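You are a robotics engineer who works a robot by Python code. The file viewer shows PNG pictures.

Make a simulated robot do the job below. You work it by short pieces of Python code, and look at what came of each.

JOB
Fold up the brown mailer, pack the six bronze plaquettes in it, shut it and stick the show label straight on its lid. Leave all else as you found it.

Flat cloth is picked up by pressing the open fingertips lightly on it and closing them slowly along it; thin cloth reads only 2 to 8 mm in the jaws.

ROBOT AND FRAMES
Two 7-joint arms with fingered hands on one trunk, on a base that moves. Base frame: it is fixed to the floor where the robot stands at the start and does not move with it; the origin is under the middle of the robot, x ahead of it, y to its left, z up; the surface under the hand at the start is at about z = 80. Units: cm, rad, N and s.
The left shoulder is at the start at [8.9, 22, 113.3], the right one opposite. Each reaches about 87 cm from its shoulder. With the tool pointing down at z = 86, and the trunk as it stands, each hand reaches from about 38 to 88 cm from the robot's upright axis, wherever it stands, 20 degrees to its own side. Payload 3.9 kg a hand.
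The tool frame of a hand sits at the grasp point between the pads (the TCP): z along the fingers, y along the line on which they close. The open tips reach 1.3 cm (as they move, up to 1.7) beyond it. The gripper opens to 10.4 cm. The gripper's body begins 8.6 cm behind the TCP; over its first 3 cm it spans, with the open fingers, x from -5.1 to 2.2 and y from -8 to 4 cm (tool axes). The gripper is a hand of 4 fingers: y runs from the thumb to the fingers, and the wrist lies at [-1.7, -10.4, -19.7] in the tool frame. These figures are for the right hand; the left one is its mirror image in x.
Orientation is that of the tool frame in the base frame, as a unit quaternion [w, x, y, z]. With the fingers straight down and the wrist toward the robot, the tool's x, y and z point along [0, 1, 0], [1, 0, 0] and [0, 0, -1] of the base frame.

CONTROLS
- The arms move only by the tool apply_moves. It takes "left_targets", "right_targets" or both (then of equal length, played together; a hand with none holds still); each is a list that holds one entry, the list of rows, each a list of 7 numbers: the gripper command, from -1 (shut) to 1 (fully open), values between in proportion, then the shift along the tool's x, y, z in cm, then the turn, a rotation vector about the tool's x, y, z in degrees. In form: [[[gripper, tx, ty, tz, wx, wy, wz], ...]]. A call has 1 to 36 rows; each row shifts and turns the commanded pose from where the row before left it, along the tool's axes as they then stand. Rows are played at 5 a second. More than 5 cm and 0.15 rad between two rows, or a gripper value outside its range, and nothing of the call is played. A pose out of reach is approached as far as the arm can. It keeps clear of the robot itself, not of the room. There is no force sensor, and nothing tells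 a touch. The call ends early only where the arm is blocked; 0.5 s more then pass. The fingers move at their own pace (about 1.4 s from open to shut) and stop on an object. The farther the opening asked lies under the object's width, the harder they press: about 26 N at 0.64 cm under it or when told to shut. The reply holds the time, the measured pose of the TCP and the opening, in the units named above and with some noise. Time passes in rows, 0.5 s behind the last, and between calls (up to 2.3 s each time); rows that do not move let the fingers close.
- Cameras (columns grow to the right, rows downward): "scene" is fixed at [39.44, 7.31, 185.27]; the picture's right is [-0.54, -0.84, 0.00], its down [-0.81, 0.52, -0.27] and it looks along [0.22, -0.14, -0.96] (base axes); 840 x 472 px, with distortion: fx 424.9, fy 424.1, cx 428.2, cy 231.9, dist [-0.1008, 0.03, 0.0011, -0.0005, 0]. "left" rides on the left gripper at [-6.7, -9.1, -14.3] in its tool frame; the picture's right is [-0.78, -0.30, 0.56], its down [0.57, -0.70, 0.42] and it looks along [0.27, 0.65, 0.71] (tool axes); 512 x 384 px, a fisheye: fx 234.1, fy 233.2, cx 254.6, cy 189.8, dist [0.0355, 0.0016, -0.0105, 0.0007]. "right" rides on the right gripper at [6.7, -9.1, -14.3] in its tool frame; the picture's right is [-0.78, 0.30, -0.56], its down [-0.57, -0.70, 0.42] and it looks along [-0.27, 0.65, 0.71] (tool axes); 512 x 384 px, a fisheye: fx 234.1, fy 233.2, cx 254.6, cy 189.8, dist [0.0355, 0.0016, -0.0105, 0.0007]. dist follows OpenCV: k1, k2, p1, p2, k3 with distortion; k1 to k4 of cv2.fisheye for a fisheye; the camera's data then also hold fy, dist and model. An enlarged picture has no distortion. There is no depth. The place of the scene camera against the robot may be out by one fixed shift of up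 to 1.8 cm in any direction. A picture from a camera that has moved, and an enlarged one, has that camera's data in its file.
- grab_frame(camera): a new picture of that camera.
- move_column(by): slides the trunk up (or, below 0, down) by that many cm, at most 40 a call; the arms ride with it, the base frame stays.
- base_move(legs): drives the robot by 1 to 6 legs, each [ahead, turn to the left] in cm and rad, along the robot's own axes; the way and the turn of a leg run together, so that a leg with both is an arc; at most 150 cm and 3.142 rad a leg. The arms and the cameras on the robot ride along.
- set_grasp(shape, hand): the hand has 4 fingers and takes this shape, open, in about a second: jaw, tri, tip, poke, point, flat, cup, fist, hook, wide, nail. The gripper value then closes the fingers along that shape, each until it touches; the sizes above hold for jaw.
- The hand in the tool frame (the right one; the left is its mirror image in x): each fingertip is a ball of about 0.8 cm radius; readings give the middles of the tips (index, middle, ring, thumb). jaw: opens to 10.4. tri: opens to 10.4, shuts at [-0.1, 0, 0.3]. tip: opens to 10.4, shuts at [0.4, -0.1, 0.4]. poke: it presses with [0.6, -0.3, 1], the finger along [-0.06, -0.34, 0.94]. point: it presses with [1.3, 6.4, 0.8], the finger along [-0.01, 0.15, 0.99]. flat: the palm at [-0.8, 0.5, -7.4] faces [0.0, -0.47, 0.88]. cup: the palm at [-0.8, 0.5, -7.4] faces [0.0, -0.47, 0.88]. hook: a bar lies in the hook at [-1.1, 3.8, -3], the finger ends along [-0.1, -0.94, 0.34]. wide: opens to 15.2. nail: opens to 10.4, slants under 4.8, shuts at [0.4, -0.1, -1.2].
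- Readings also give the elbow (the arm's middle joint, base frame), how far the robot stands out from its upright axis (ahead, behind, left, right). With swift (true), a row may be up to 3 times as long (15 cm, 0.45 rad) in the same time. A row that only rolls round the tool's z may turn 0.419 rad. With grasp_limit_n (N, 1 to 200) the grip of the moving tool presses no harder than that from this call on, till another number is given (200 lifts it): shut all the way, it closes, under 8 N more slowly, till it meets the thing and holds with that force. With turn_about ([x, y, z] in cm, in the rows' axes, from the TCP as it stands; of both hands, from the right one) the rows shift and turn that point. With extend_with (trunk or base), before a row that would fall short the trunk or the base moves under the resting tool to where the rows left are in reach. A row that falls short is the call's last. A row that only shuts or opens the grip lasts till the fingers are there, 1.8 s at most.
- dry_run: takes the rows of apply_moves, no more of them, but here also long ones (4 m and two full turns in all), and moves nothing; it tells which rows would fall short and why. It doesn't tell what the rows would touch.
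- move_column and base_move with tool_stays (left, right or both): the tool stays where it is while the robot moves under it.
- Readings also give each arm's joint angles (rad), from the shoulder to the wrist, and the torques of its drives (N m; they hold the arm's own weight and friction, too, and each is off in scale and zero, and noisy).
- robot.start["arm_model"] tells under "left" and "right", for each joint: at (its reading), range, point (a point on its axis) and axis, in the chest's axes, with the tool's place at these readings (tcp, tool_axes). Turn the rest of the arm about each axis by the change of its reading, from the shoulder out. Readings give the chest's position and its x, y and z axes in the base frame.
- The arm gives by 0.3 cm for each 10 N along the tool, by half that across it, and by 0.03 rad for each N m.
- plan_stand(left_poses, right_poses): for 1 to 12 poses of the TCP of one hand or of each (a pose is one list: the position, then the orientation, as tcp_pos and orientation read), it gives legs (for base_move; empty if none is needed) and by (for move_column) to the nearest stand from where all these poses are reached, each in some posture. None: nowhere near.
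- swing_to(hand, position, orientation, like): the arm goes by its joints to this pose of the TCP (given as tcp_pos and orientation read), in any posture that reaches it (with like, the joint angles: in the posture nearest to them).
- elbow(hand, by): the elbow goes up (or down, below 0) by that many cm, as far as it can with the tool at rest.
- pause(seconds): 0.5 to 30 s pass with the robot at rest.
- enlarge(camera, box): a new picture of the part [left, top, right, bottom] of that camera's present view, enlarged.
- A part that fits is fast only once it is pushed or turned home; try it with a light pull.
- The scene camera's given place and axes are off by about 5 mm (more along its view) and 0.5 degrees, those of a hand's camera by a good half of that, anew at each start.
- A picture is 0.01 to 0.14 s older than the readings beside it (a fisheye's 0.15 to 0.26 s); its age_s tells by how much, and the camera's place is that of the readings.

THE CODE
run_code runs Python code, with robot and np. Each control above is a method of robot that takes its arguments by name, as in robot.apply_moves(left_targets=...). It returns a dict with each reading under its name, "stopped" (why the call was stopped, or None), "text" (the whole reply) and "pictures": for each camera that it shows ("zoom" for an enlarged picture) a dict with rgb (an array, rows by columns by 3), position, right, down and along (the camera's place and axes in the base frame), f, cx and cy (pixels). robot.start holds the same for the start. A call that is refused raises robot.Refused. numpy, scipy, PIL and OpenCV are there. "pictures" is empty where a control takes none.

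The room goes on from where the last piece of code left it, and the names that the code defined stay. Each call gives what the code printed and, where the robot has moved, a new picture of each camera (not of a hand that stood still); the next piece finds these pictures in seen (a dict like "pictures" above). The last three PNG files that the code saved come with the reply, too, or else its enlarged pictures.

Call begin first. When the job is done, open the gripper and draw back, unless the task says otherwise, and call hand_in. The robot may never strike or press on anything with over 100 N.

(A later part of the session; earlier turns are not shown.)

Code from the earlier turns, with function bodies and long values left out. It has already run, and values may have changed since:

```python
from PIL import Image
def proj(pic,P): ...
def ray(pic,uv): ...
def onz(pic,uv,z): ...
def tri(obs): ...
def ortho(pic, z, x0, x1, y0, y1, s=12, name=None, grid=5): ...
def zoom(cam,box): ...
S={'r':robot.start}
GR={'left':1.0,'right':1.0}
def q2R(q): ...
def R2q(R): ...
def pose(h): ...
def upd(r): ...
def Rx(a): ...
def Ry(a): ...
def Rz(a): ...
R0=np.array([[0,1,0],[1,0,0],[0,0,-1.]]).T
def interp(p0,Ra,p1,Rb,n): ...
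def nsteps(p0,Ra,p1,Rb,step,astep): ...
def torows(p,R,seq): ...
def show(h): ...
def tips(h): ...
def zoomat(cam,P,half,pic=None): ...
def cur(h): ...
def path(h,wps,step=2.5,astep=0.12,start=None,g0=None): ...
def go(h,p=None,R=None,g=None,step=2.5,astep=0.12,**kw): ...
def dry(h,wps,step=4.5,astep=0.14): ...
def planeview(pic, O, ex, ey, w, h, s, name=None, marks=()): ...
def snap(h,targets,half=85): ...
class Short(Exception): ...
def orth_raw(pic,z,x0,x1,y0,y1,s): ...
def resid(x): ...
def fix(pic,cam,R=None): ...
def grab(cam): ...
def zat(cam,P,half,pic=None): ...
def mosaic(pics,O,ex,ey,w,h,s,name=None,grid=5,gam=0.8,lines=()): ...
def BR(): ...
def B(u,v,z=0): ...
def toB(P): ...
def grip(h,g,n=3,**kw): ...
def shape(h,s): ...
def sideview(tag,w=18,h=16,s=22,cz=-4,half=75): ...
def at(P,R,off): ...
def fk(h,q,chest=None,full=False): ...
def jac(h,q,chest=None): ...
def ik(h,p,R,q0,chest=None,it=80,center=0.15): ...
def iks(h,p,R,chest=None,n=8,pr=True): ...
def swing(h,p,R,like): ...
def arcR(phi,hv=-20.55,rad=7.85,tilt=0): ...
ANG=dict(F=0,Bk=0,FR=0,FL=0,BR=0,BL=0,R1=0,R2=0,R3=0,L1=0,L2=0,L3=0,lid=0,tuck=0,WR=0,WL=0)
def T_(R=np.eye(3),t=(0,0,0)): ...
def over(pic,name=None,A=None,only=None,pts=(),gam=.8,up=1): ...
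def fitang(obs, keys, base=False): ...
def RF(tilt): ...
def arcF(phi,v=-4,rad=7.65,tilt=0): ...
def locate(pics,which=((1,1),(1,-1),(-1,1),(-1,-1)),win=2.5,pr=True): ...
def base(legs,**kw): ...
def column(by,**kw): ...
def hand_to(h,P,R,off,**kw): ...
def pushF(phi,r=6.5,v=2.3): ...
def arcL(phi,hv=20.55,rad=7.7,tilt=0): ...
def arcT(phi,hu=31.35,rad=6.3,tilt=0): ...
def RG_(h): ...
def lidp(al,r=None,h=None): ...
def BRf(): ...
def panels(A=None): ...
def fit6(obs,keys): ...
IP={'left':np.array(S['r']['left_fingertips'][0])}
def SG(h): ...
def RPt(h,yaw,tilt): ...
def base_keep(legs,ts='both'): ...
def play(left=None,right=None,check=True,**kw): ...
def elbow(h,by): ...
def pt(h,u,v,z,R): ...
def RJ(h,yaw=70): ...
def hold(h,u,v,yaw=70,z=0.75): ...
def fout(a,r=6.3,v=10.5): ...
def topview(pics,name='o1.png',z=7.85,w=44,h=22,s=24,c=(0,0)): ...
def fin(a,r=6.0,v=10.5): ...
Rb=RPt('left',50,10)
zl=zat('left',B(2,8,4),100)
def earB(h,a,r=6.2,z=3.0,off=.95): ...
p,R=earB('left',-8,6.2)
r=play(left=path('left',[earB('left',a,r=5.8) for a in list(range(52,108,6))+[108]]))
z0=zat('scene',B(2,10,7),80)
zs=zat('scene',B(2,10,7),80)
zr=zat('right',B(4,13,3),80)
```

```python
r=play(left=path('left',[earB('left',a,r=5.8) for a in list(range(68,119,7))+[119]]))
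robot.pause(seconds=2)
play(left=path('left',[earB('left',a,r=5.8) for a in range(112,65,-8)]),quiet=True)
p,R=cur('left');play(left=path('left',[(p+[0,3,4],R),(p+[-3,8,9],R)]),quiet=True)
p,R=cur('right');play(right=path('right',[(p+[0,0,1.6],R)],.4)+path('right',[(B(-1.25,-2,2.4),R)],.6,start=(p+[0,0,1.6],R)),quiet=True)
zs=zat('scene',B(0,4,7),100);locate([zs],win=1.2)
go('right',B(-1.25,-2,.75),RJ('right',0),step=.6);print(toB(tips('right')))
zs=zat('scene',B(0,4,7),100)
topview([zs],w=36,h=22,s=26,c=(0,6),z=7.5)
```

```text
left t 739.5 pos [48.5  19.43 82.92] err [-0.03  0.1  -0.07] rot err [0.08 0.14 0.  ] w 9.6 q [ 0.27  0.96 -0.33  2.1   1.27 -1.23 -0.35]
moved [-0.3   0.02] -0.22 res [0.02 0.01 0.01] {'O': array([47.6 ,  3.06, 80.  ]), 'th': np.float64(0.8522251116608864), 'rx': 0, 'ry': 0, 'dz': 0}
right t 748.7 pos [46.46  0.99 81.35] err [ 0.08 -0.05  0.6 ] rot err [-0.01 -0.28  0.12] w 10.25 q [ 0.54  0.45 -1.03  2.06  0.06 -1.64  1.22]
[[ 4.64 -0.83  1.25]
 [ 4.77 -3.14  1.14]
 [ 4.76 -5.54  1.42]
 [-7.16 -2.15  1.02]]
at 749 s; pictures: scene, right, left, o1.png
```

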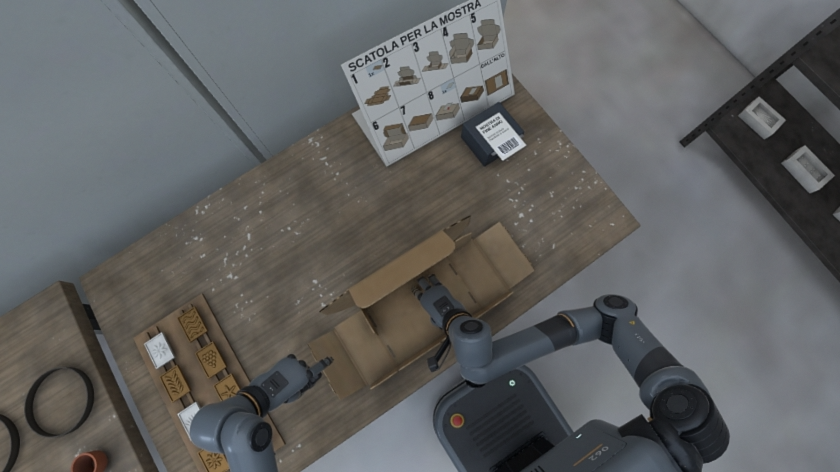

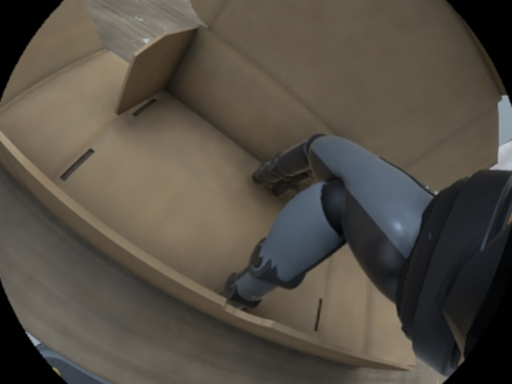

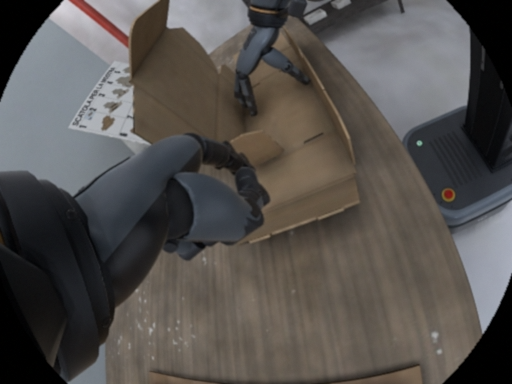

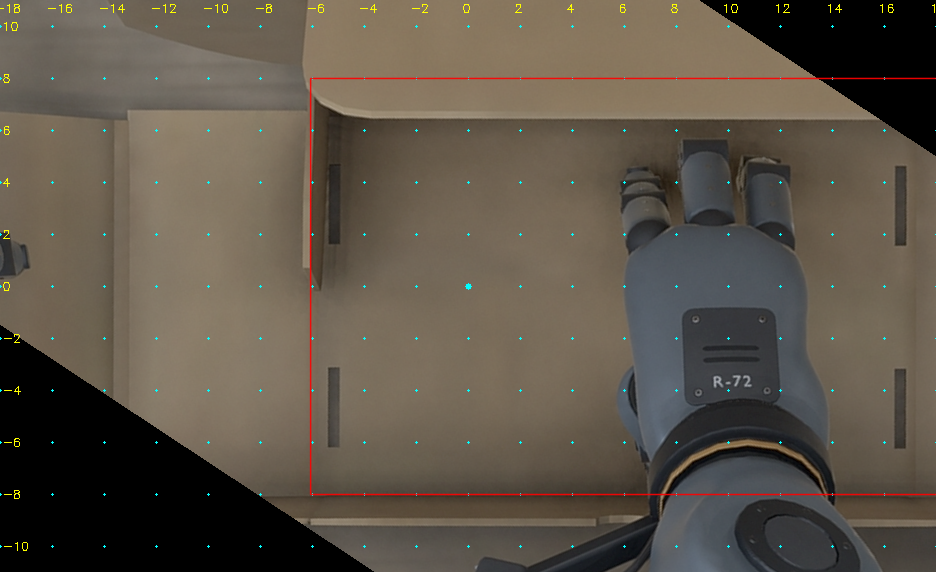

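```python
ANG.update(BL=89,Bk=88,F=83)
def earF(h,a,r=6.0,z=3.0,off=.95,u0=-8.35):
    s=SG(h);t=np.radians(a)
    R=BR()@Ry(-12*np.clip(1-a/70,0,1))@Rz(-s*(72-np.clip((a-60)/5,0,10)))@R0
    return at(B(u0+r*np.sin(t)-off*np.cos(t),s*(12.07+r*np.cos(t)+off*np.sin(t)),z),R,IP[h]),R
p,R=earF('left',-10,6.2)
play(left=path('left',[(p+BR()@[0,6,9],R),(p+BR()@[0,2,3],R),(p,R)]))
for ph in [(-4,2,8,14,20),(26,32,38,44)]:
    r=play(left=path('left',[earF('left',a) for a in ph]));print(np.array(r['left_joint torques']))
over(zat('right',B(-5,15,3),80),'o1.png',dict(FL=43),only=['FL','F']);
```

```text
left t 751.2 pos [36.38 27.24 82.64] err [ 0.12 -0.05 -0.22] rot err [-0.17  0.01 -0.  ] w 9.6 q [-0.45  0.97  0.23  2.44  1.42 -1.16 -0.86]
left t 753.0 pos [39.48 27.48 82.68] err [ 0.06  0.12 -0.22] rot err [0.13 0.01 0.08] w 0.0 q [-0.27  1.02  0.13  2.33  1.45 -1.2  -0.8 ]
[ 6.78 11.27  8.18  6.14 -0.17  1.04  0.33]
left t 754.6 pos [41.78 26.39 82.79] err [ 0.03 -0.02 -0.15] rot err [-0.03  0.05 -0.08] w 0.0 q [-0.1   1.05  0.02  2.24  1.48 -1.25 -0.73]
[ 8.41 11.55  8.53  6.1  -0.17  1.05  0.38]
at 755 s; pictures: scene, right, left, o1.png
```

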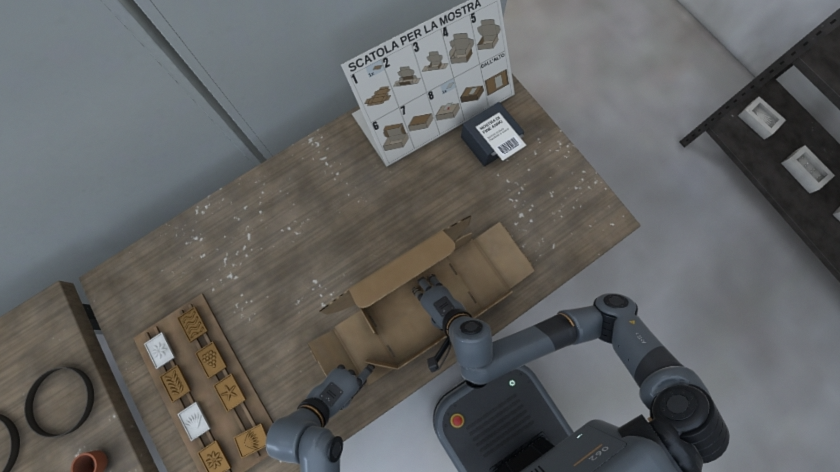

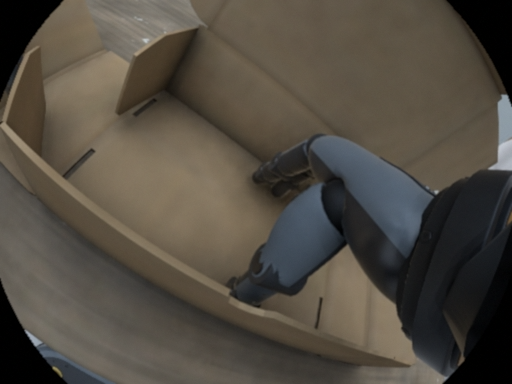

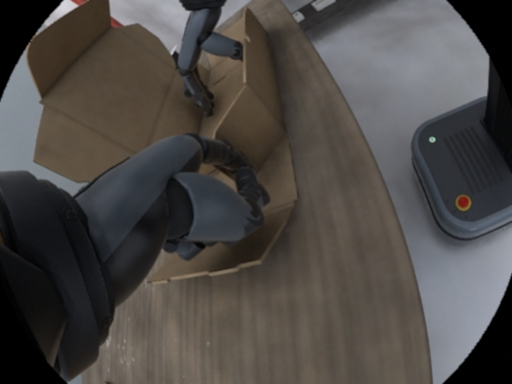

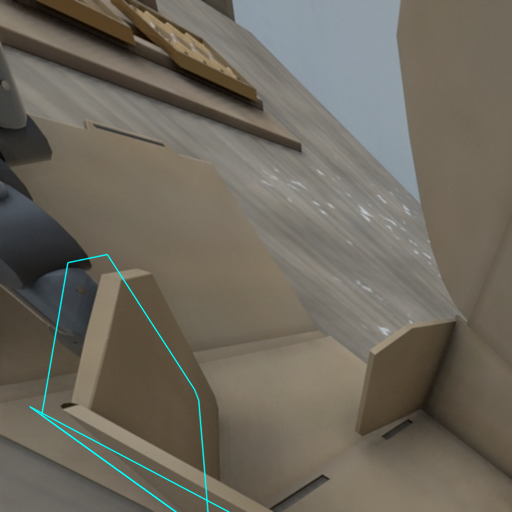

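```python
r=play(left=path('left',[earF('left',a,r=5.8,u0=-8.2) for a in list(range(50,119,6))+[119]]));print(np.array(r['left_joint torques']))
robot.pause(seconds=2)
z0=zat('scene',B(-2,10,7),80)
play(left=path('left',[earF('left',a,r=5.8,u0=-8.2) for a in range(112,65,-8)]),quiet=True)
p,R=cur('left');play(left=path('left',[(p+[0,3,4],R),(p+[1,8,9],R)]),quiet=True)
zs=zat('scene',B(0,8,7),90)
topview([z0,zs],w=24,h=20,s=26,c=(0,12),z=7.3)
```

```text
left t 760.2 pos [43.11 19.31 82.81] err [ 0.15  0.05 -0.18] rot err [ 0.25 -0.05 -0.25] w 0.0 q [ 0.07  0.99 -0.23  2.29  1.23 -1.23 -0.32]
[ 9.13  9.89  7.5   6.85 -0.15  0.89  0.3 ]
at 767 s; pictures: scene, left, o1.png
```

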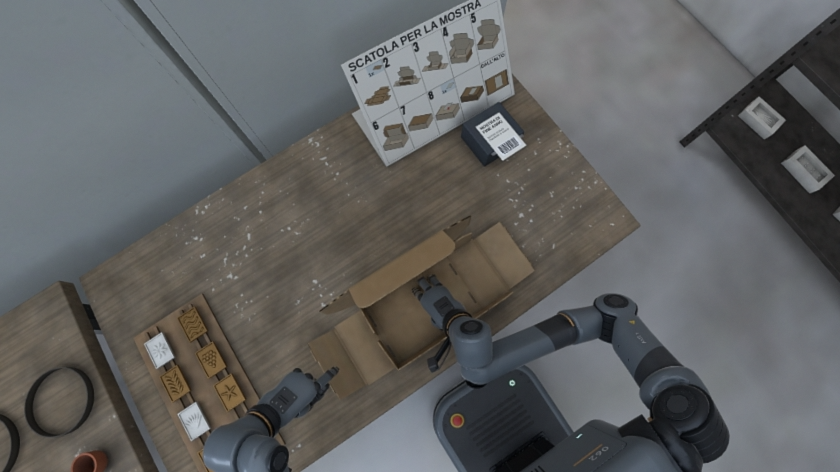

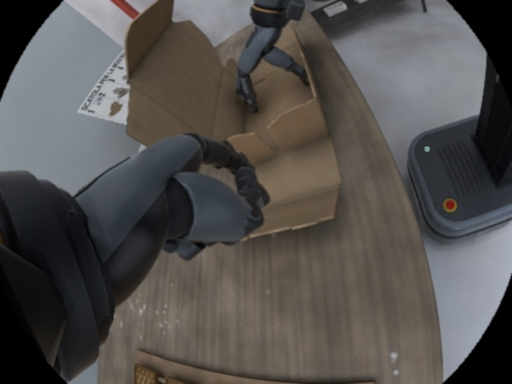

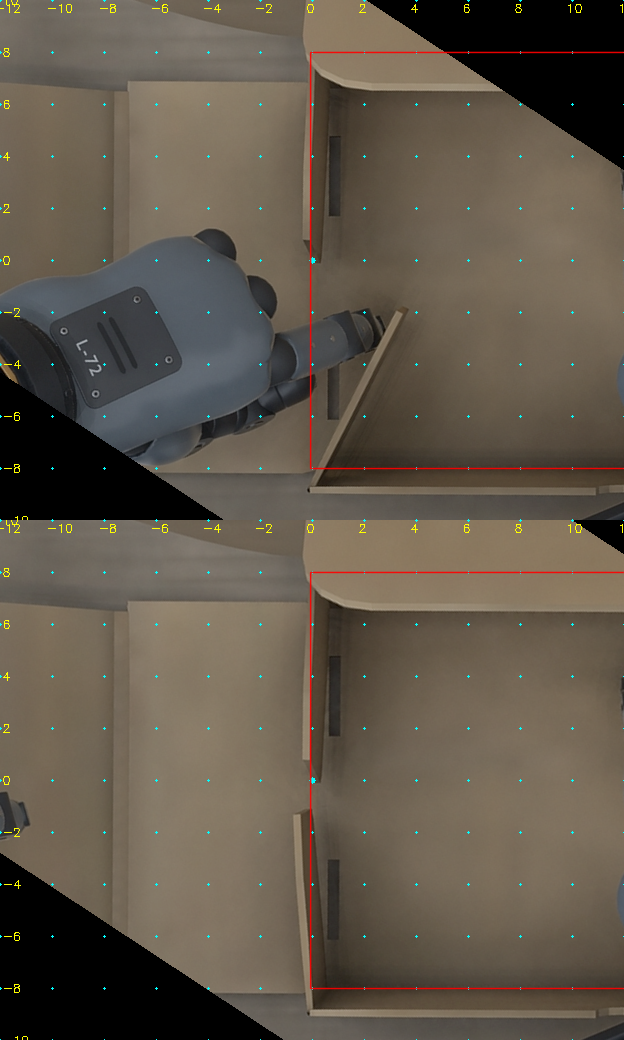

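```python
ANG.update(FL=86,F=87,L2=22,L3=21,L1=0)
p,R=cur('right');play(right=path('right',[(p+[0,0,1.6],R)],.4)+path('right',[(B(-.3,-3,2.4),R)],.6,start=(p+[0,0,1.6],R)),quiet=True)
go('left',B(-1,30,14),BR()@Rz(-90)@R0,quiet=True)
shape('left','jaw')
zs=zat('scene',B(0,4,7),100);locate([zs],win=1.2)
go('right',B(-.3,-3,.75),RJ('right',0),step=.6)
def RS(h,ad): # hand across a side wall; ad: direction from the tips to the hand, 90 = upright, more = leaning over the box
    s=SG(h);return BR()@Rx(s*(ad-90))@Rz(-s*90)@R0
def e2(a): return np.array([np.cos(np.radians(a)),np.sin(np.radians(a))])
def sideP(h,a,T,r,ad,u=-1.):
    q=np.array([12.35,.13])+7.9*e2(a)+.65*e2(a+T/2)+r*e2(a+T);R=RS(h,ad)
    return at(B(u,SG(h)*q[0],q[1]),R,[0,0,.3]),R
p,R=sideP('left',0,72,4.0,82);print(toB(p))
dry('left',[(p,R)]+[sideP('left',a,72-a*.35,4.0,82+a*.33) for a in range(10,92,10)])
play(left=path('left',[(p+[0,1,7],R,.9),(p,R,.9)],1.5))
r=play(left=path('left',[(None,None,-1,8),(None,None,-1,3)]),grasp_limit_n=12);print(r['left_fingertips'])
over(zat('right',B(0,18,5),90),'o1.png',dict(L2=36,L3=36),only=['L1','L3']);
```

```text
moved [-0.24  0.  ] -0.31 res [0.02 0.03 0.  ] {'O': array([47.36,  3.06, 80.  ]), 'th': np.float64(0.5427696699990773), 'rx': 0, 'ry': 0, 'dz': 0}
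right t 775.0 pos [47.14 -0.02 81.25] err [ 0.05 -0.08  0.5 ] rot err [ 0.16 -0.44  0.11] w 10.31 q [ 0.54  0.47 -1.01  2.06  0.07 -1.62  1.21]
[-1.   22.05  4.61]
left every row is in reach
left fingertips at the last pose, as now bent (base frame): [[45.2, 7.1, 89.3], [47.5, 7.1, 89.2], [49.9, 7.0, 89.5], [46.3, 18.1, 93.9]]
left t 777.9 pos [46.26 25.13 84.5 ] err [ 0.11  0.03 -0.11] rot err [ 0.09 -0.2  -0.07] w 9.57 q [ 0.25  0.96 -0.11  1.89  1.75 -1.52 -1.05]
left t 783.7 pos [46.22 25.21 84.44] err [ 0.07  0.11 -0.17] rot err [ 0.09 -0.2  -0.07] w 1.0 q [ 0.25  0.96 -0.11  1.89  1.75 -1.52 -1.05]
[[-0.81, 1.03, 0.26], [1.17, 1.16, 0.3], [3.02, 1.16, 0.19], [-0.18, -0.5, 0.06]]
at 784 s; pictures: scene, right, left, o1.png
```

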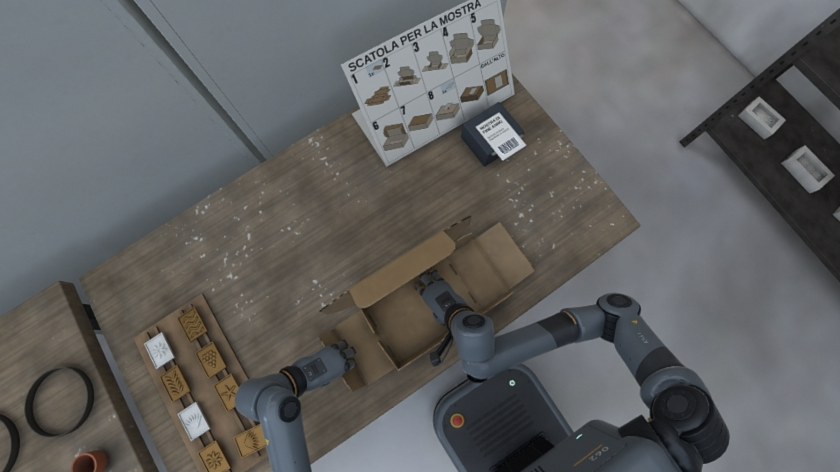

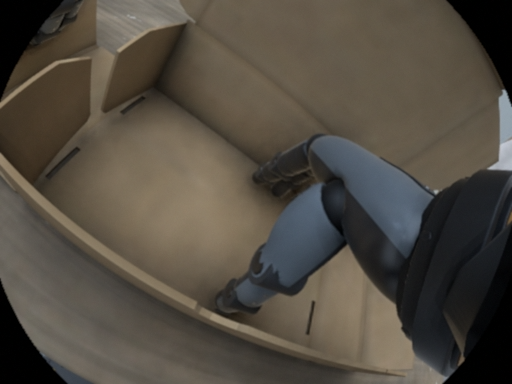

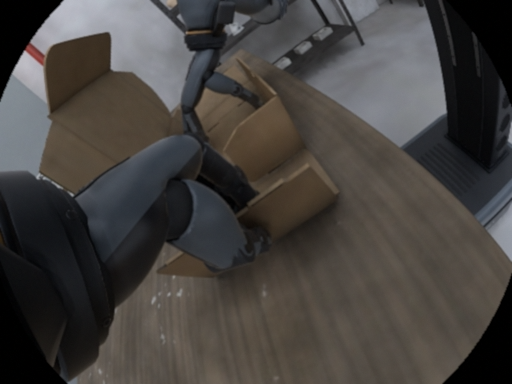

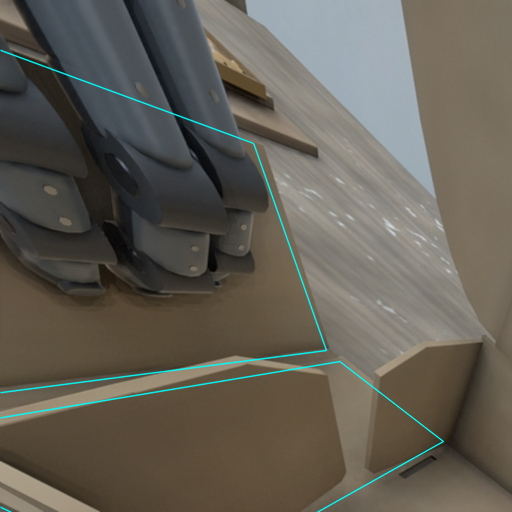

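```python
def sideP(h,a,T,r,ad,u=-1.):
    q=np.array([12.35,.13])+7.9*e2(a)+.65*e2(a+T/2)+r*e2(a+T);R=RS(h,ad)
    return at(B(u,SG(h)*q[0],q[1]),R,[0,.3,.25]),R
r=play(left=path('left',[sideP('left',a,76-a*.33,4.1,82+a*.33) for a in range(4,91,5)]));print(r['left_fingertips'],np.array(r['left_joint torques']))
over(zat('right',B(0,12,6),130),'o1.png',dict(L1=89,L2=23,L3=23),only=['L1','L2','L3']);
```

```text
left t 790.5 pos [46.2  12.67 91.69] err [-0.07  0.12 -0.15] rot err [ 0.42  0.18 -0.28] w 0.75 q [ 0.81  0.85 -0.6   2.06  1.41 -1.74 -0.41]
[[-0.81, 1.03, 0.26], [1.09, 1.08, 0.35], [2.9, 1.23, 0.11], [-0.1, -0.35, -0.03]] [15.91  4.91  8.71  4.8  -0.06  1.24  0.4 ]
at 791 s; pictures: scene, left, o1.png
```

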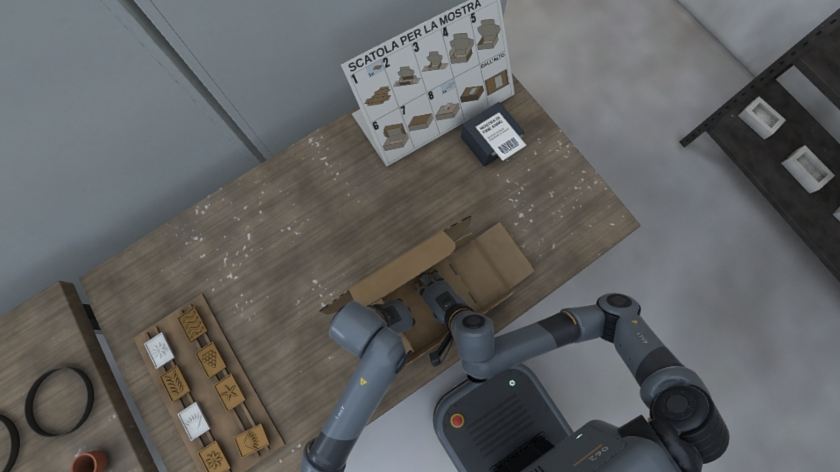

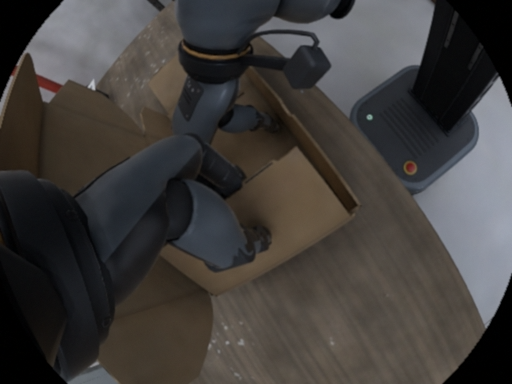

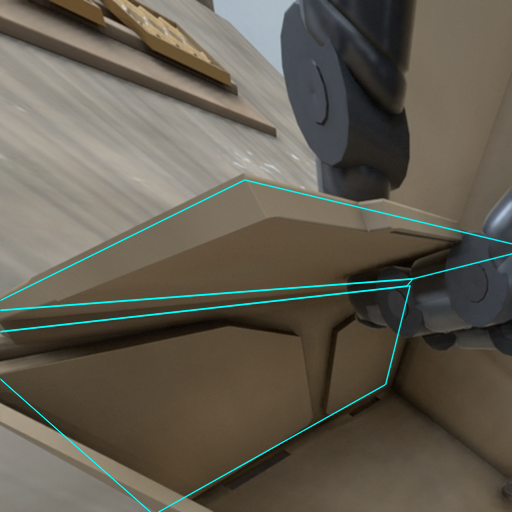

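```python
robot.pause(seconds=2)
play(left=path('left',[(None,None,.5,8)]),quiet=True)
play(left=path('left',[(B(-1.5,13,14),RS('left',100)),(B(-1.5,16,19),RS('left',90)),(B(-1.5,27,19),RS('left',85),1)],1.2))
zr=zat('right',B(0,14,6),130);zs=zat('scene',B(0,10,7),100);zl=zat('left',B(0,14,6),90)
locate([zs],win=1.2)
A=dict(L1=60,L2=22,L3=22)
over(zr,'o1.png',A,only=['L1','L2','L3']);over(zs,'o2.png',A,only=['L1','L2','L3']);over(zl,'o3.png',A,only=['L1','L2','L3']);
```

```text
left t 804.5 pos [45.65 30.06 98.87] err [ 0.05  0.02 -0.13] rot err [ 0.19 -0.09 -0.08] w 9.5 q [ 0.41  1.12  0.1   1.87  1.96 -1.76 -0.89]
moved [ 0.03 -0.03] -0.11 res [0.01 0.01 0.01] {'O': array([47.39,  3.03, 80.  ]), 'th': np.float64(0.4344978481998685), 'rx': 0, 'ry': 0, 'dz': 0}
at 806 s; pictures: scene, left, o1.png, o2.png, o3.png
```

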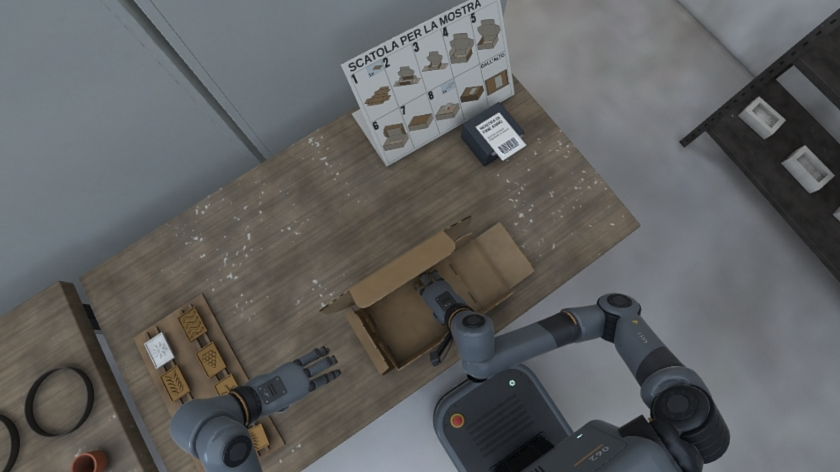

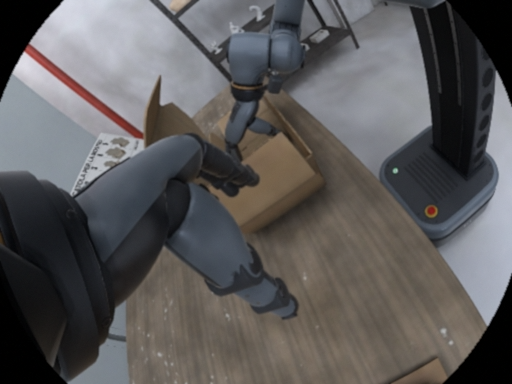

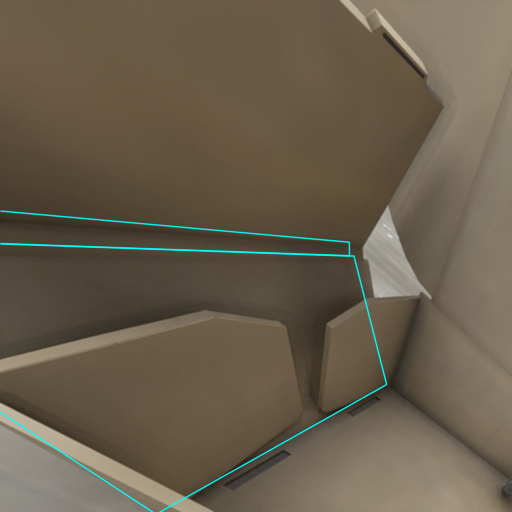

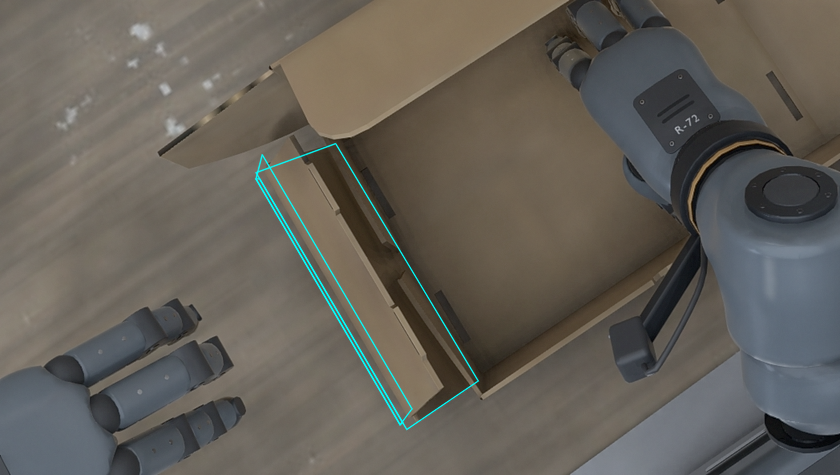

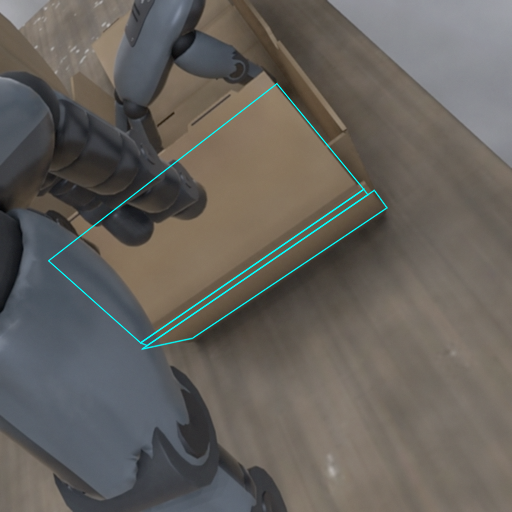

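```python
def roll(h,a,T,ad=80,g=None,r=5.5,u=-1.,vt=13.3):
    th=a+T;q=np.array([12.35,.13])+7.9*e2(a)+.65*e2(a+T/2)+r*e2(th)+.93*e2(th-90);R=RS(h,ad)
    if g is None: g=np.clip(((vt-q[0])/np.sin(np.radians(ad))-6.9)/5.2,-1,.1)
    return at(B(u,SG(h)*q[0],q[1]),R,[0,3.4+2.6*g,.42]),R,g
p,R,g=roll('left',52,58,g=.08)
play(left=path('left',[(p+[0,3,4],R,g),(p,R,g)],1.5),grasp_limit_n=15);print(S['r']['left_fingertips'])
wps=[roll('left',a,60,g=.08) for a in range(57,91,4)]+[roll('left',90,T,g=.08) for T in range(66,112,5)]
r=play(left=path('left',wps));print(toB(tips('left')),np.array(r['left_joint torques']))
zs=zat('scene',B(0,8,7),90)
over(zat('right',B(0,10,6),130),'o1.png',dict(L1=90,L2=55,L3=56),only=['L1','L2','L3']);topview([zs],'o2.png',w=26,h=22,s=28,c=(0,8))
```

```text
left t 810.3 pos [46.39 23.03 92.06] err [ 0.15  0.07 -0.21] rot err [ 0.02  0.13 -0.22] w 5.49 q [ 0.35  0.98 -0.04  1.95  1.84 -1.58 -0.89]
[[-0.99, 3.53, 0.45], [1.07, 3.59, 0.33], [3.3, 3.64, 0.07], [-0.03, -3.63, 0.29]]
left t 814.9 pos [46.38 12.99 86.99] err [ 0.07 -0.01 -0.09] rot err [-0.33  0.03 -0.09] w 5.66 q [ 0.39  0.84 -0.29  2.02  1.63 -1.41 -0.79]
[[-1.96  6.27  7.19]
 [ 0.22  6.25  7.24]
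 [ 2.36  6.37  7.57]
 [-0.95 13.56  6.04]] [12.54  9.84  7.45  5.78 -0.16  0.34  0.32]
at 816 s; pictures: scene, left, o1.png, o2.png
```

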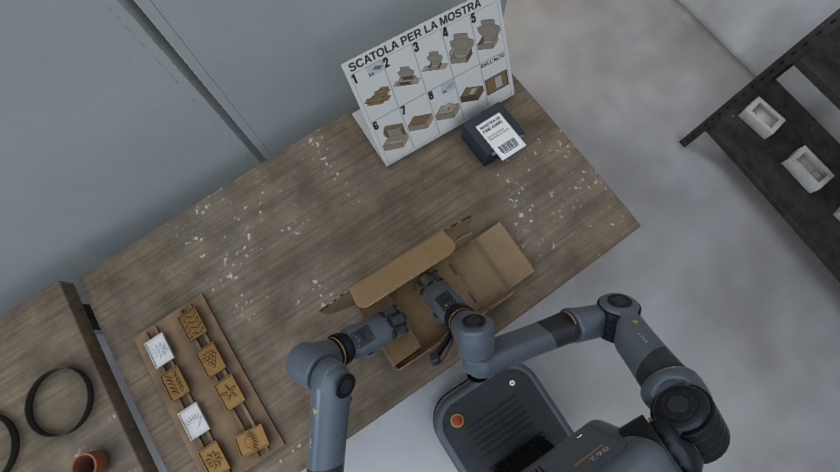

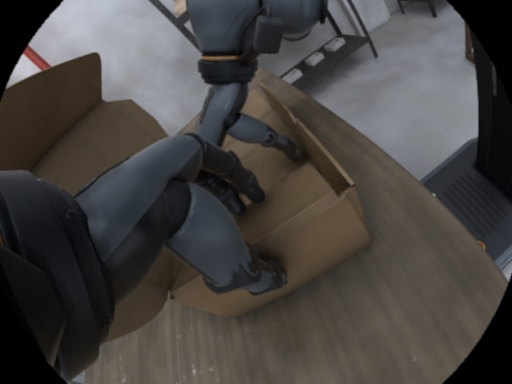

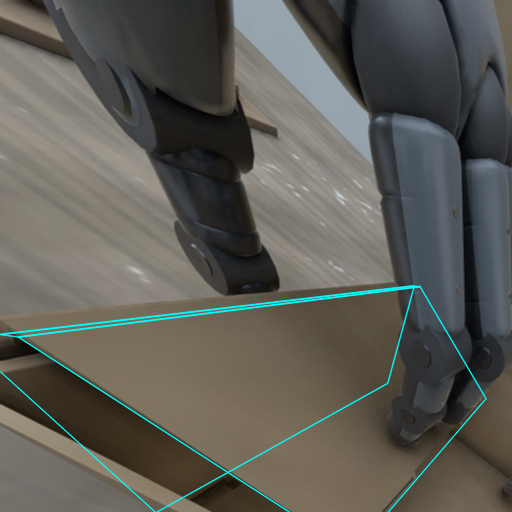

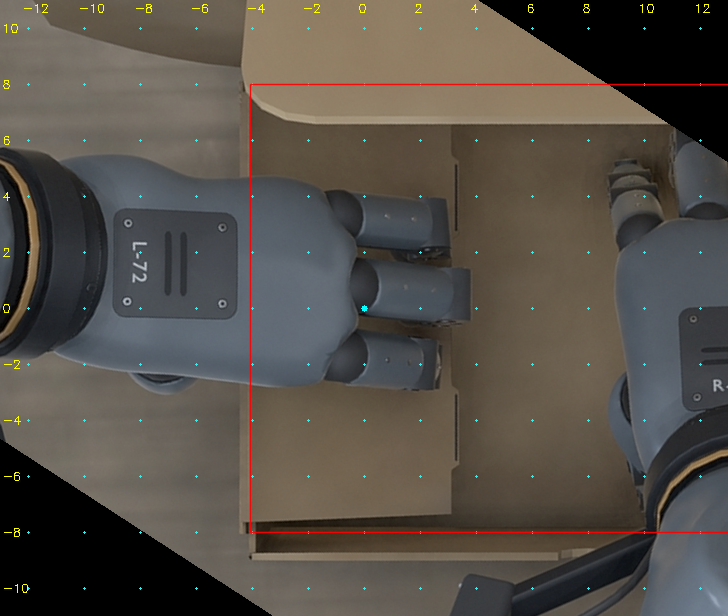

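```python
wps=[roll('left',90,T,ad,g=.08,vt=13.25) for T,ad in[(116,80)]]+[roll('left',90,T,ad,vt=13.25) for T,ad in[(124,81),(132,83),(139,85),(146,87),(152,88),(158,89)]]
print([round(w[2],2) for w in wps])
r=play(left=path('left',wps));r=grip('left',GR['left'],2);print(toB(tips('left')),np.array(r['left_joint torques']))
over(zat('right',B(0,10,3),100),'o1.png',dict(L1=90,L2=79,L3=79),only=['L3']);
```

```text
[0.08, np.float64(-0.05), np.float64(-0.13), np.float64(-0.2), np.float64(-0.29), np.float64(-0.38), np.float64(-0.47)]
left t 820.0 pos [46.32 14.15 83.62] err [ 0.02  0.15 -0.16] rot err [ 0.08  0.23 -0.09] w 3.27 q [ 0.43  0.86 -0.4   2.02  1.49 -1.42 -0.75]
[[-1.87  8.82  3.33]
 [ 0.24  8.93  3.37]
 [ 2.23  8.53  3.68]
 [-0.84 13.21  3.41]] [12.5   8.81  7.39  5.73 -0.04  0.31  0.18]
at 822 s; pictures: scene, left, o1.png
```

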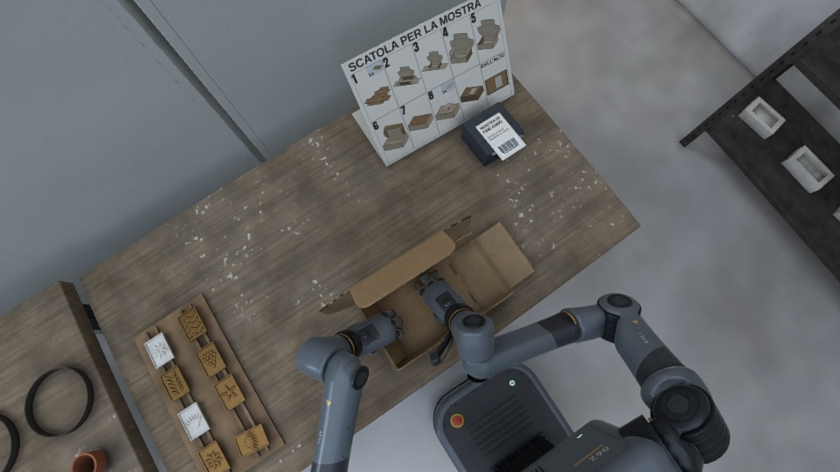

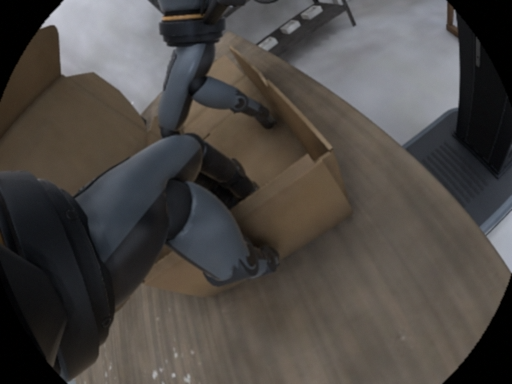

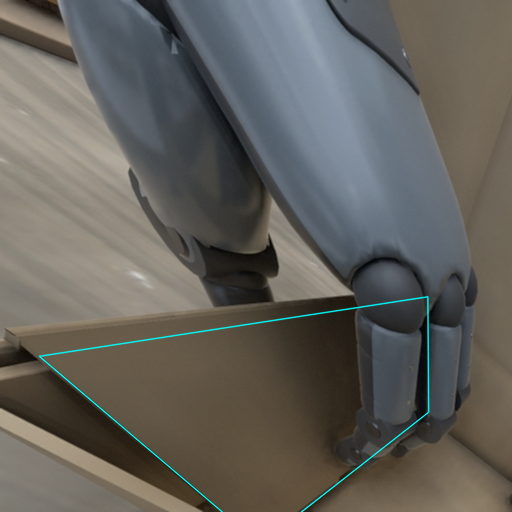

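```python
R=RS('left',90)
r=play(left=path('left',[(B(-1,11.35,3.3),R,-.62,2),(B(-1,11.7,3.1),R,-.78,2),(B(-1,12.05,3.0),R,-1,3),(None,None,-1,4)]));print(toB(tips('left')),np.array(r['left_joint torques']))
zr=zat('right',B(0,11,2),90);over(zr,'o1.png',dict(L1=90,L2=90,L3=90),only=['L3','slotL0','slotL1'],up=1.6);
```

```text
left t 826.5 pos [46.44 14.95 83.08] err [ 0.14 -0.12  0.08] rot err [-0.11 -0.12 -0.21] w 1.98 q [ 0.41  0.87 -0.4   2.01  1.49 -1.42 -0.78]
[[-1.6  10.42  2.77]
 [ 0.24 10.38  2.76]
 [ 2.26 10.39  3.15]
 [-0.78 13.06  2.96]] [11.49 10.69  7.05  4.42 -0.53 -0.06  0.16]
at 827 s; pictures: scene, left, o1.png
```

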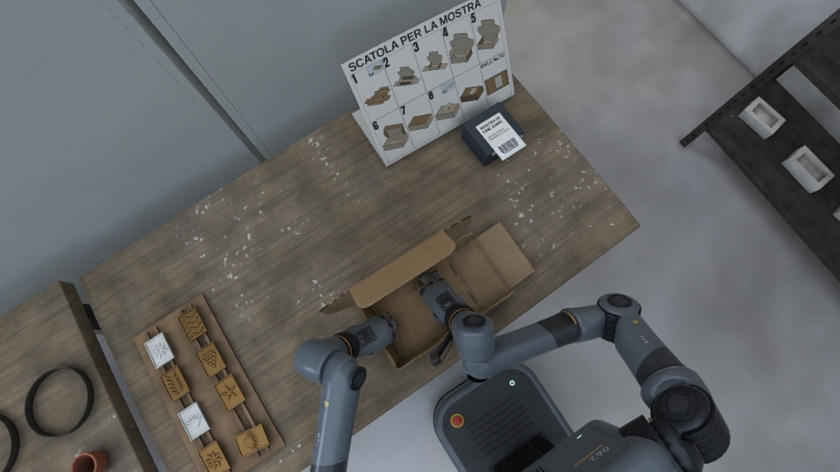

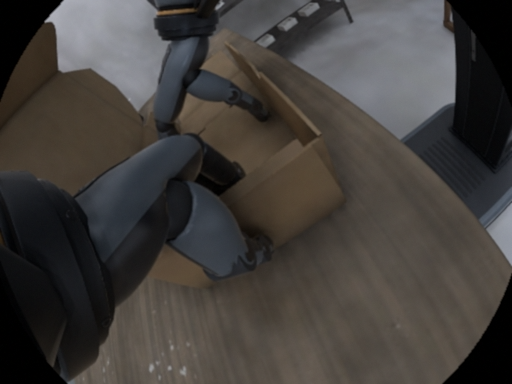

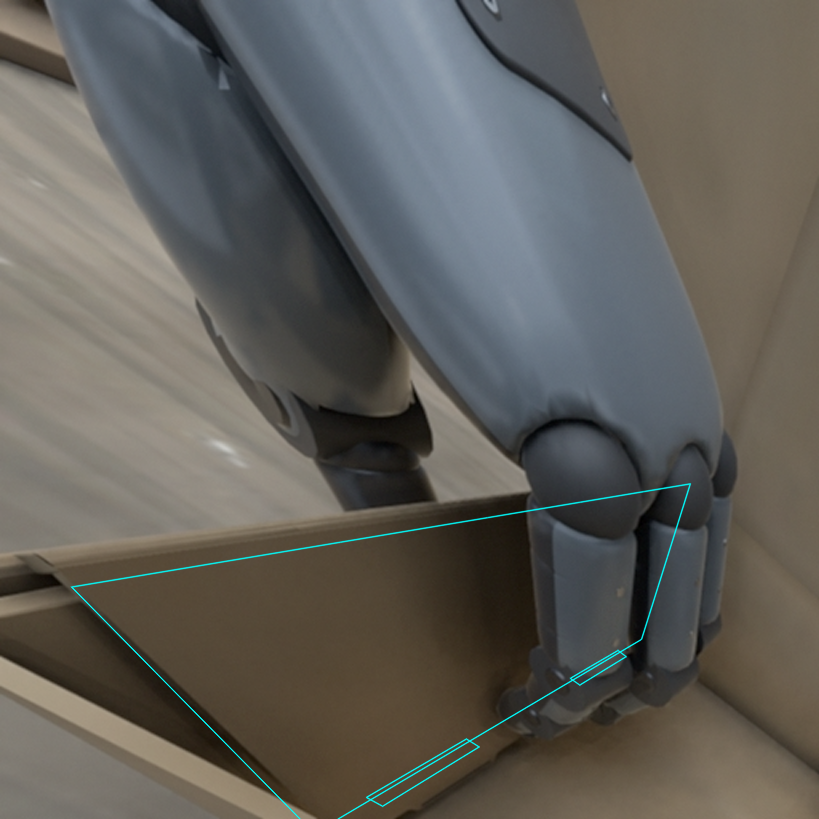

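```python
za=zat('right',B(-4.2,11.3,.3),30)
zb=zat('left',B(-7.5,12,7),45)
zs=zat('scene',B(-3,10,3),45)
```

```text
at 830 s; pictures: 853_zoom.png, 855_zoom.png, 857_zoom.png
```

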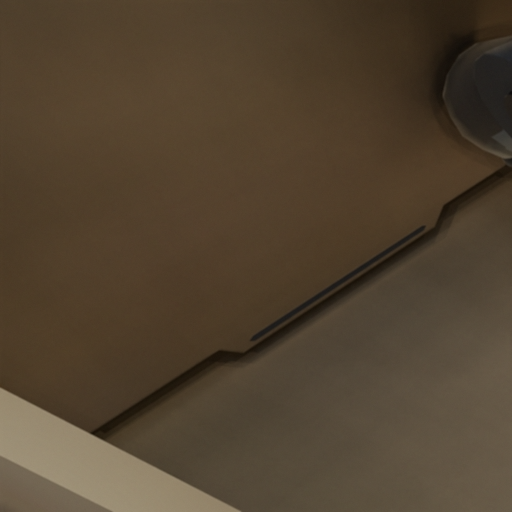

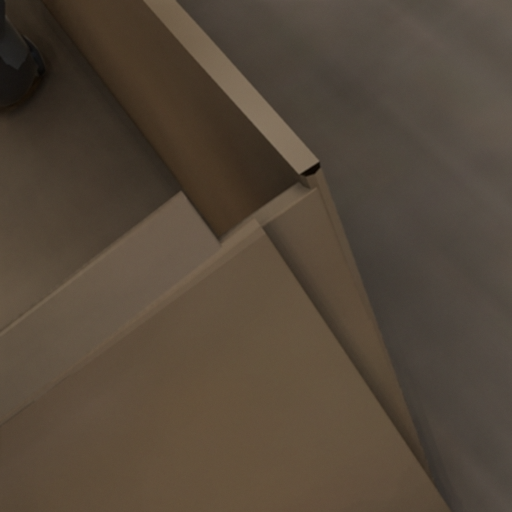

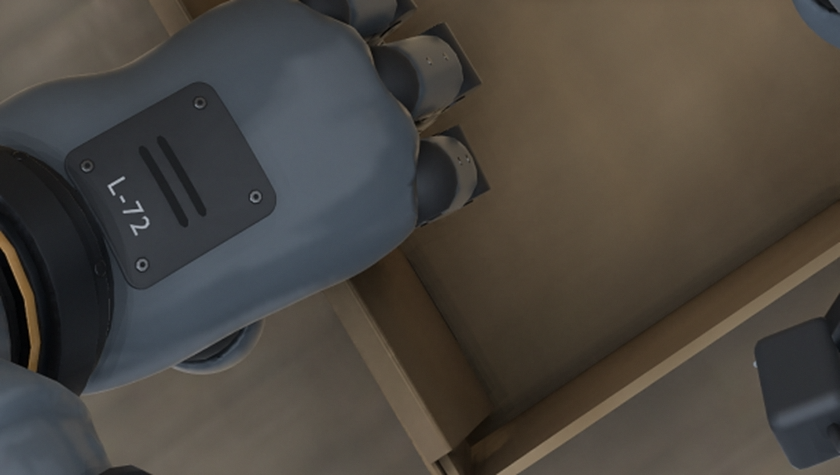

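```python
print(toB(onz(za,[[245,352],[437,227]],80.27)),toB(onz(za,[[222,352],[447,205]],80.57)))
r=play(left=path('left',[(None,None,-1,4)]),grasp_limit_n=25);print(toB(tips('left')))
z1=zat('right',B(-4.2,11.3,.3),30)
r=play(left=path('left',[(B(-1,12.25,2.55),None,-1,4),(None,None,-1,2)]));print(toB(tips('left')),np.array(r['left_joint torques']))
z2=zat('right',B(-4.2,11.3,.3),30)
Image.fromarray(np.hstack([over(z1,None,only=['slotL0'],gam=.6),over(z2,None,only=['slotL0'],gam=.6)])).save('o1.png')
```

```text
[[-5.39 10.86  0.27]
 [-2.65 10.84  0.27]] [[-5.62 10.86  0.57]
 [-2.43 10.87  0.57]]
left t 833.8 pos [46.29 14.99 83.01] err [-0.01 -0.08  0.01] rot err [-0.11 -0.   -0.21] w 1.34 q [ 0.41  0.87 -0.4   2.01  1.49 -1.43 -0.78]
[[-1.74 10.84  2.68]
 [ 0.09 10.73  2.65]
 [ 2.12 10.66  3.05]
 [-0.99 12.92  2.95]]
left t 836.3 pos [46.47 15.22 83.04] err [ 0.18 -0.05  0.49] rot err [-0.11 -0.12 -0.21] w 1.35 q [ 0.41  0.87 -0.4   2.    1.49 -1.42 -0.78]
[[-1.56 11.07  2.71]
 [ 0.22 11.05  2.75]
 [ 2.3  10.89  3.09]
 [-0.83 13.12  2.96]] [ 9.3  10.54  5.11  3.2  -0.53 -0.18  0.08]
at 837 s; pictures: scene, left, o1.png
```

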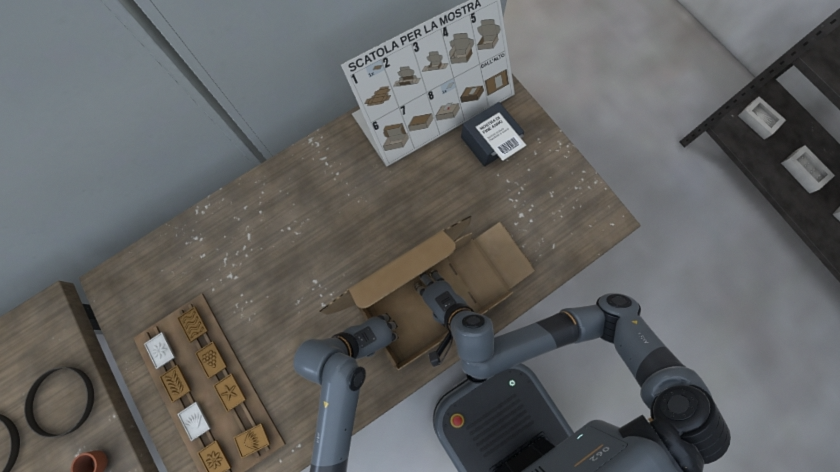

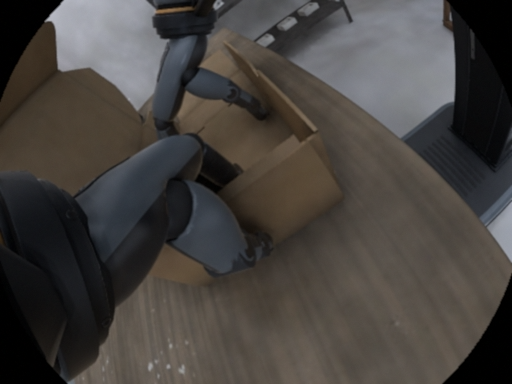

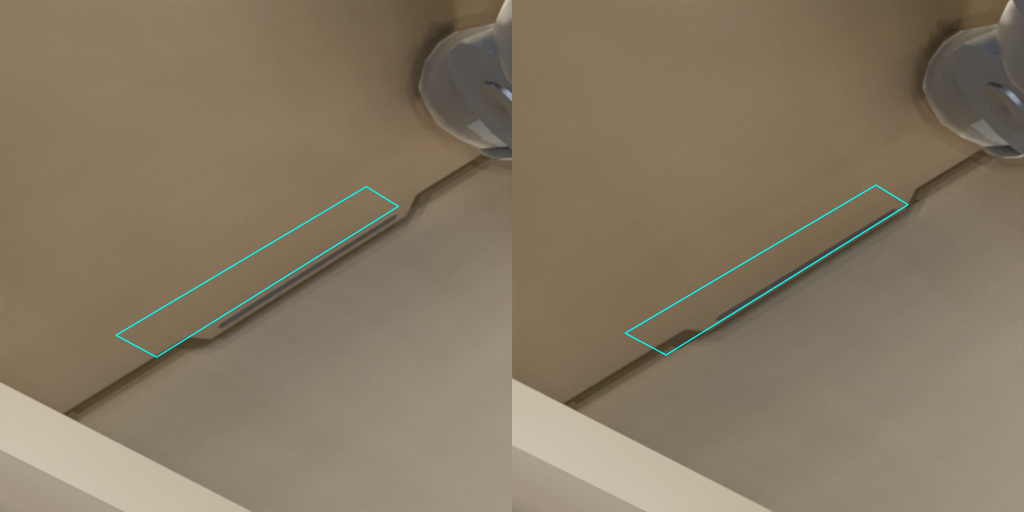

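```python
ims=[]
for ad,z in [(97,2.8),(104,2.8)]:
    r=play(left=path('left',[(B(-1,12.25,z),RS('left',ad),-1,3),(None,None,-1,2)]));print(toB(tips('left')),np.array(r['left_joint torques']))
    ims.append(over(zat('right',B(-4.2,11.3,.3),30),None,only=['slotL0'],gam=.6))
Image.fromarray(np.hstack(ims)).save('o1.png')
```

```text
left t 840.7 pos [46.45 15.18 83.06] err [ 0.16 -0.09  0.26] rot err [-0.23 -0.25 -0.11] w 1.19 q [ 0.47  0.88 -0.47  2.03  1.41 -1.47 -0.7 ]
[[-1.65 11.09  2.78]
 [ 0.31 11.08  2.65]
 [ 2.2  10.98  3.1 ]
 [-0.85 13.09  3.09]] [11.45 11.64  7.12  3.73 -0.87 -0.6   0.15]
left t 843.1 pos [46.44 15.06 82.9 ] err [ 0.15 -0.21  0.1 ] rot err [-0.33 -0.26 -0.23] w 1.1 q [ 0.54  0.87 -0.56  2.04  1.33 -1.53 -0.62]
[[-1.67 11.11  2.44]
 [ 0.29 11.02  2.36]
 [ 2.19 10.84  2.83]
 [-0.85 13.03  2.95]] [11.57 11.26  7.29  3.   -0.85 -1.03  0.14]
at 844 s; pictures: scene, left, o1.png
```

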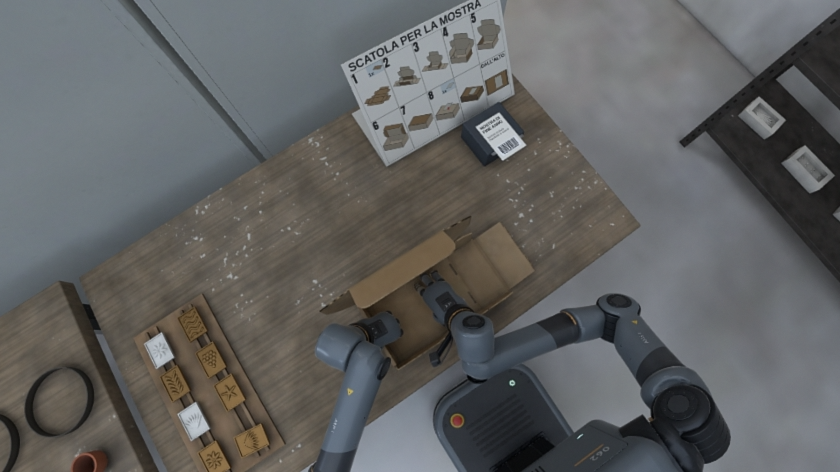

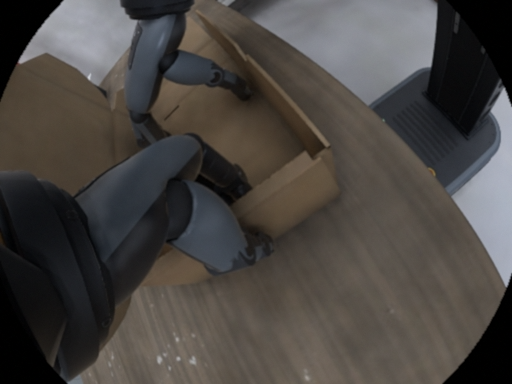

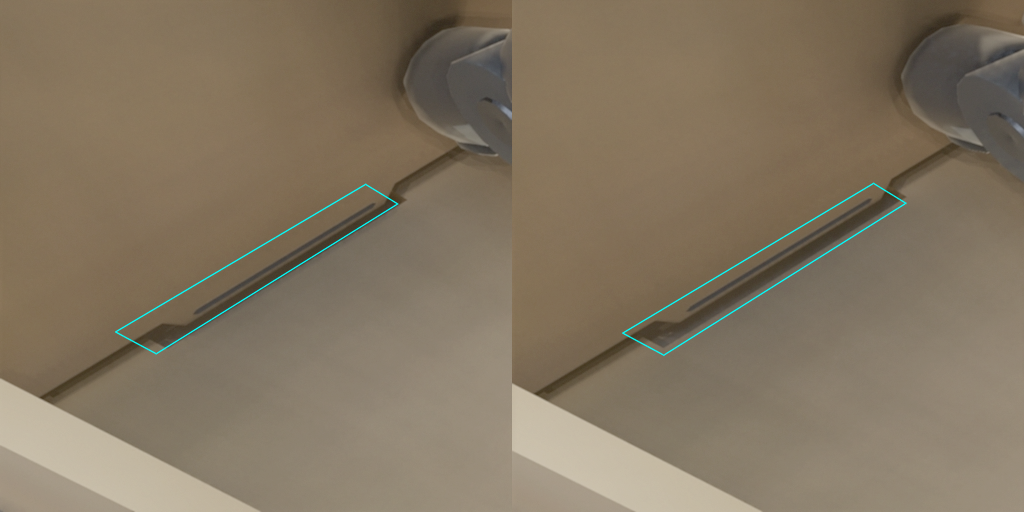

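```python
play(left=path('left',[(B(-1,12.1,2.9),RS('left',102),-1,2)]),quiet=True)
ims=[]
for g in [-.65,-.3]:
    grip('left',g,4);print(toB(tips('left')))
    ims.append(over(zat('right',B(-4.2,11.3,.3),30),None,only=['slotL0'],gam=.6))
Image.fromarray(np.hstack(ims)).save('o1.png')
```

```text
[[-1.75 10.7   2.31]
 [ 0.04 10.68  2.32]
 [ 2.13 10.71  2.74]
 [-1.01 13.45  2.99]]
[[-1.76  9.73  1.75]
 [ 0.13  9.68  1.8 ]
 [ 2.3   9.75  2.03]
 [-0.93 14.95  3.03]]
at 853 s; pictures: scene, left, o1.png
```

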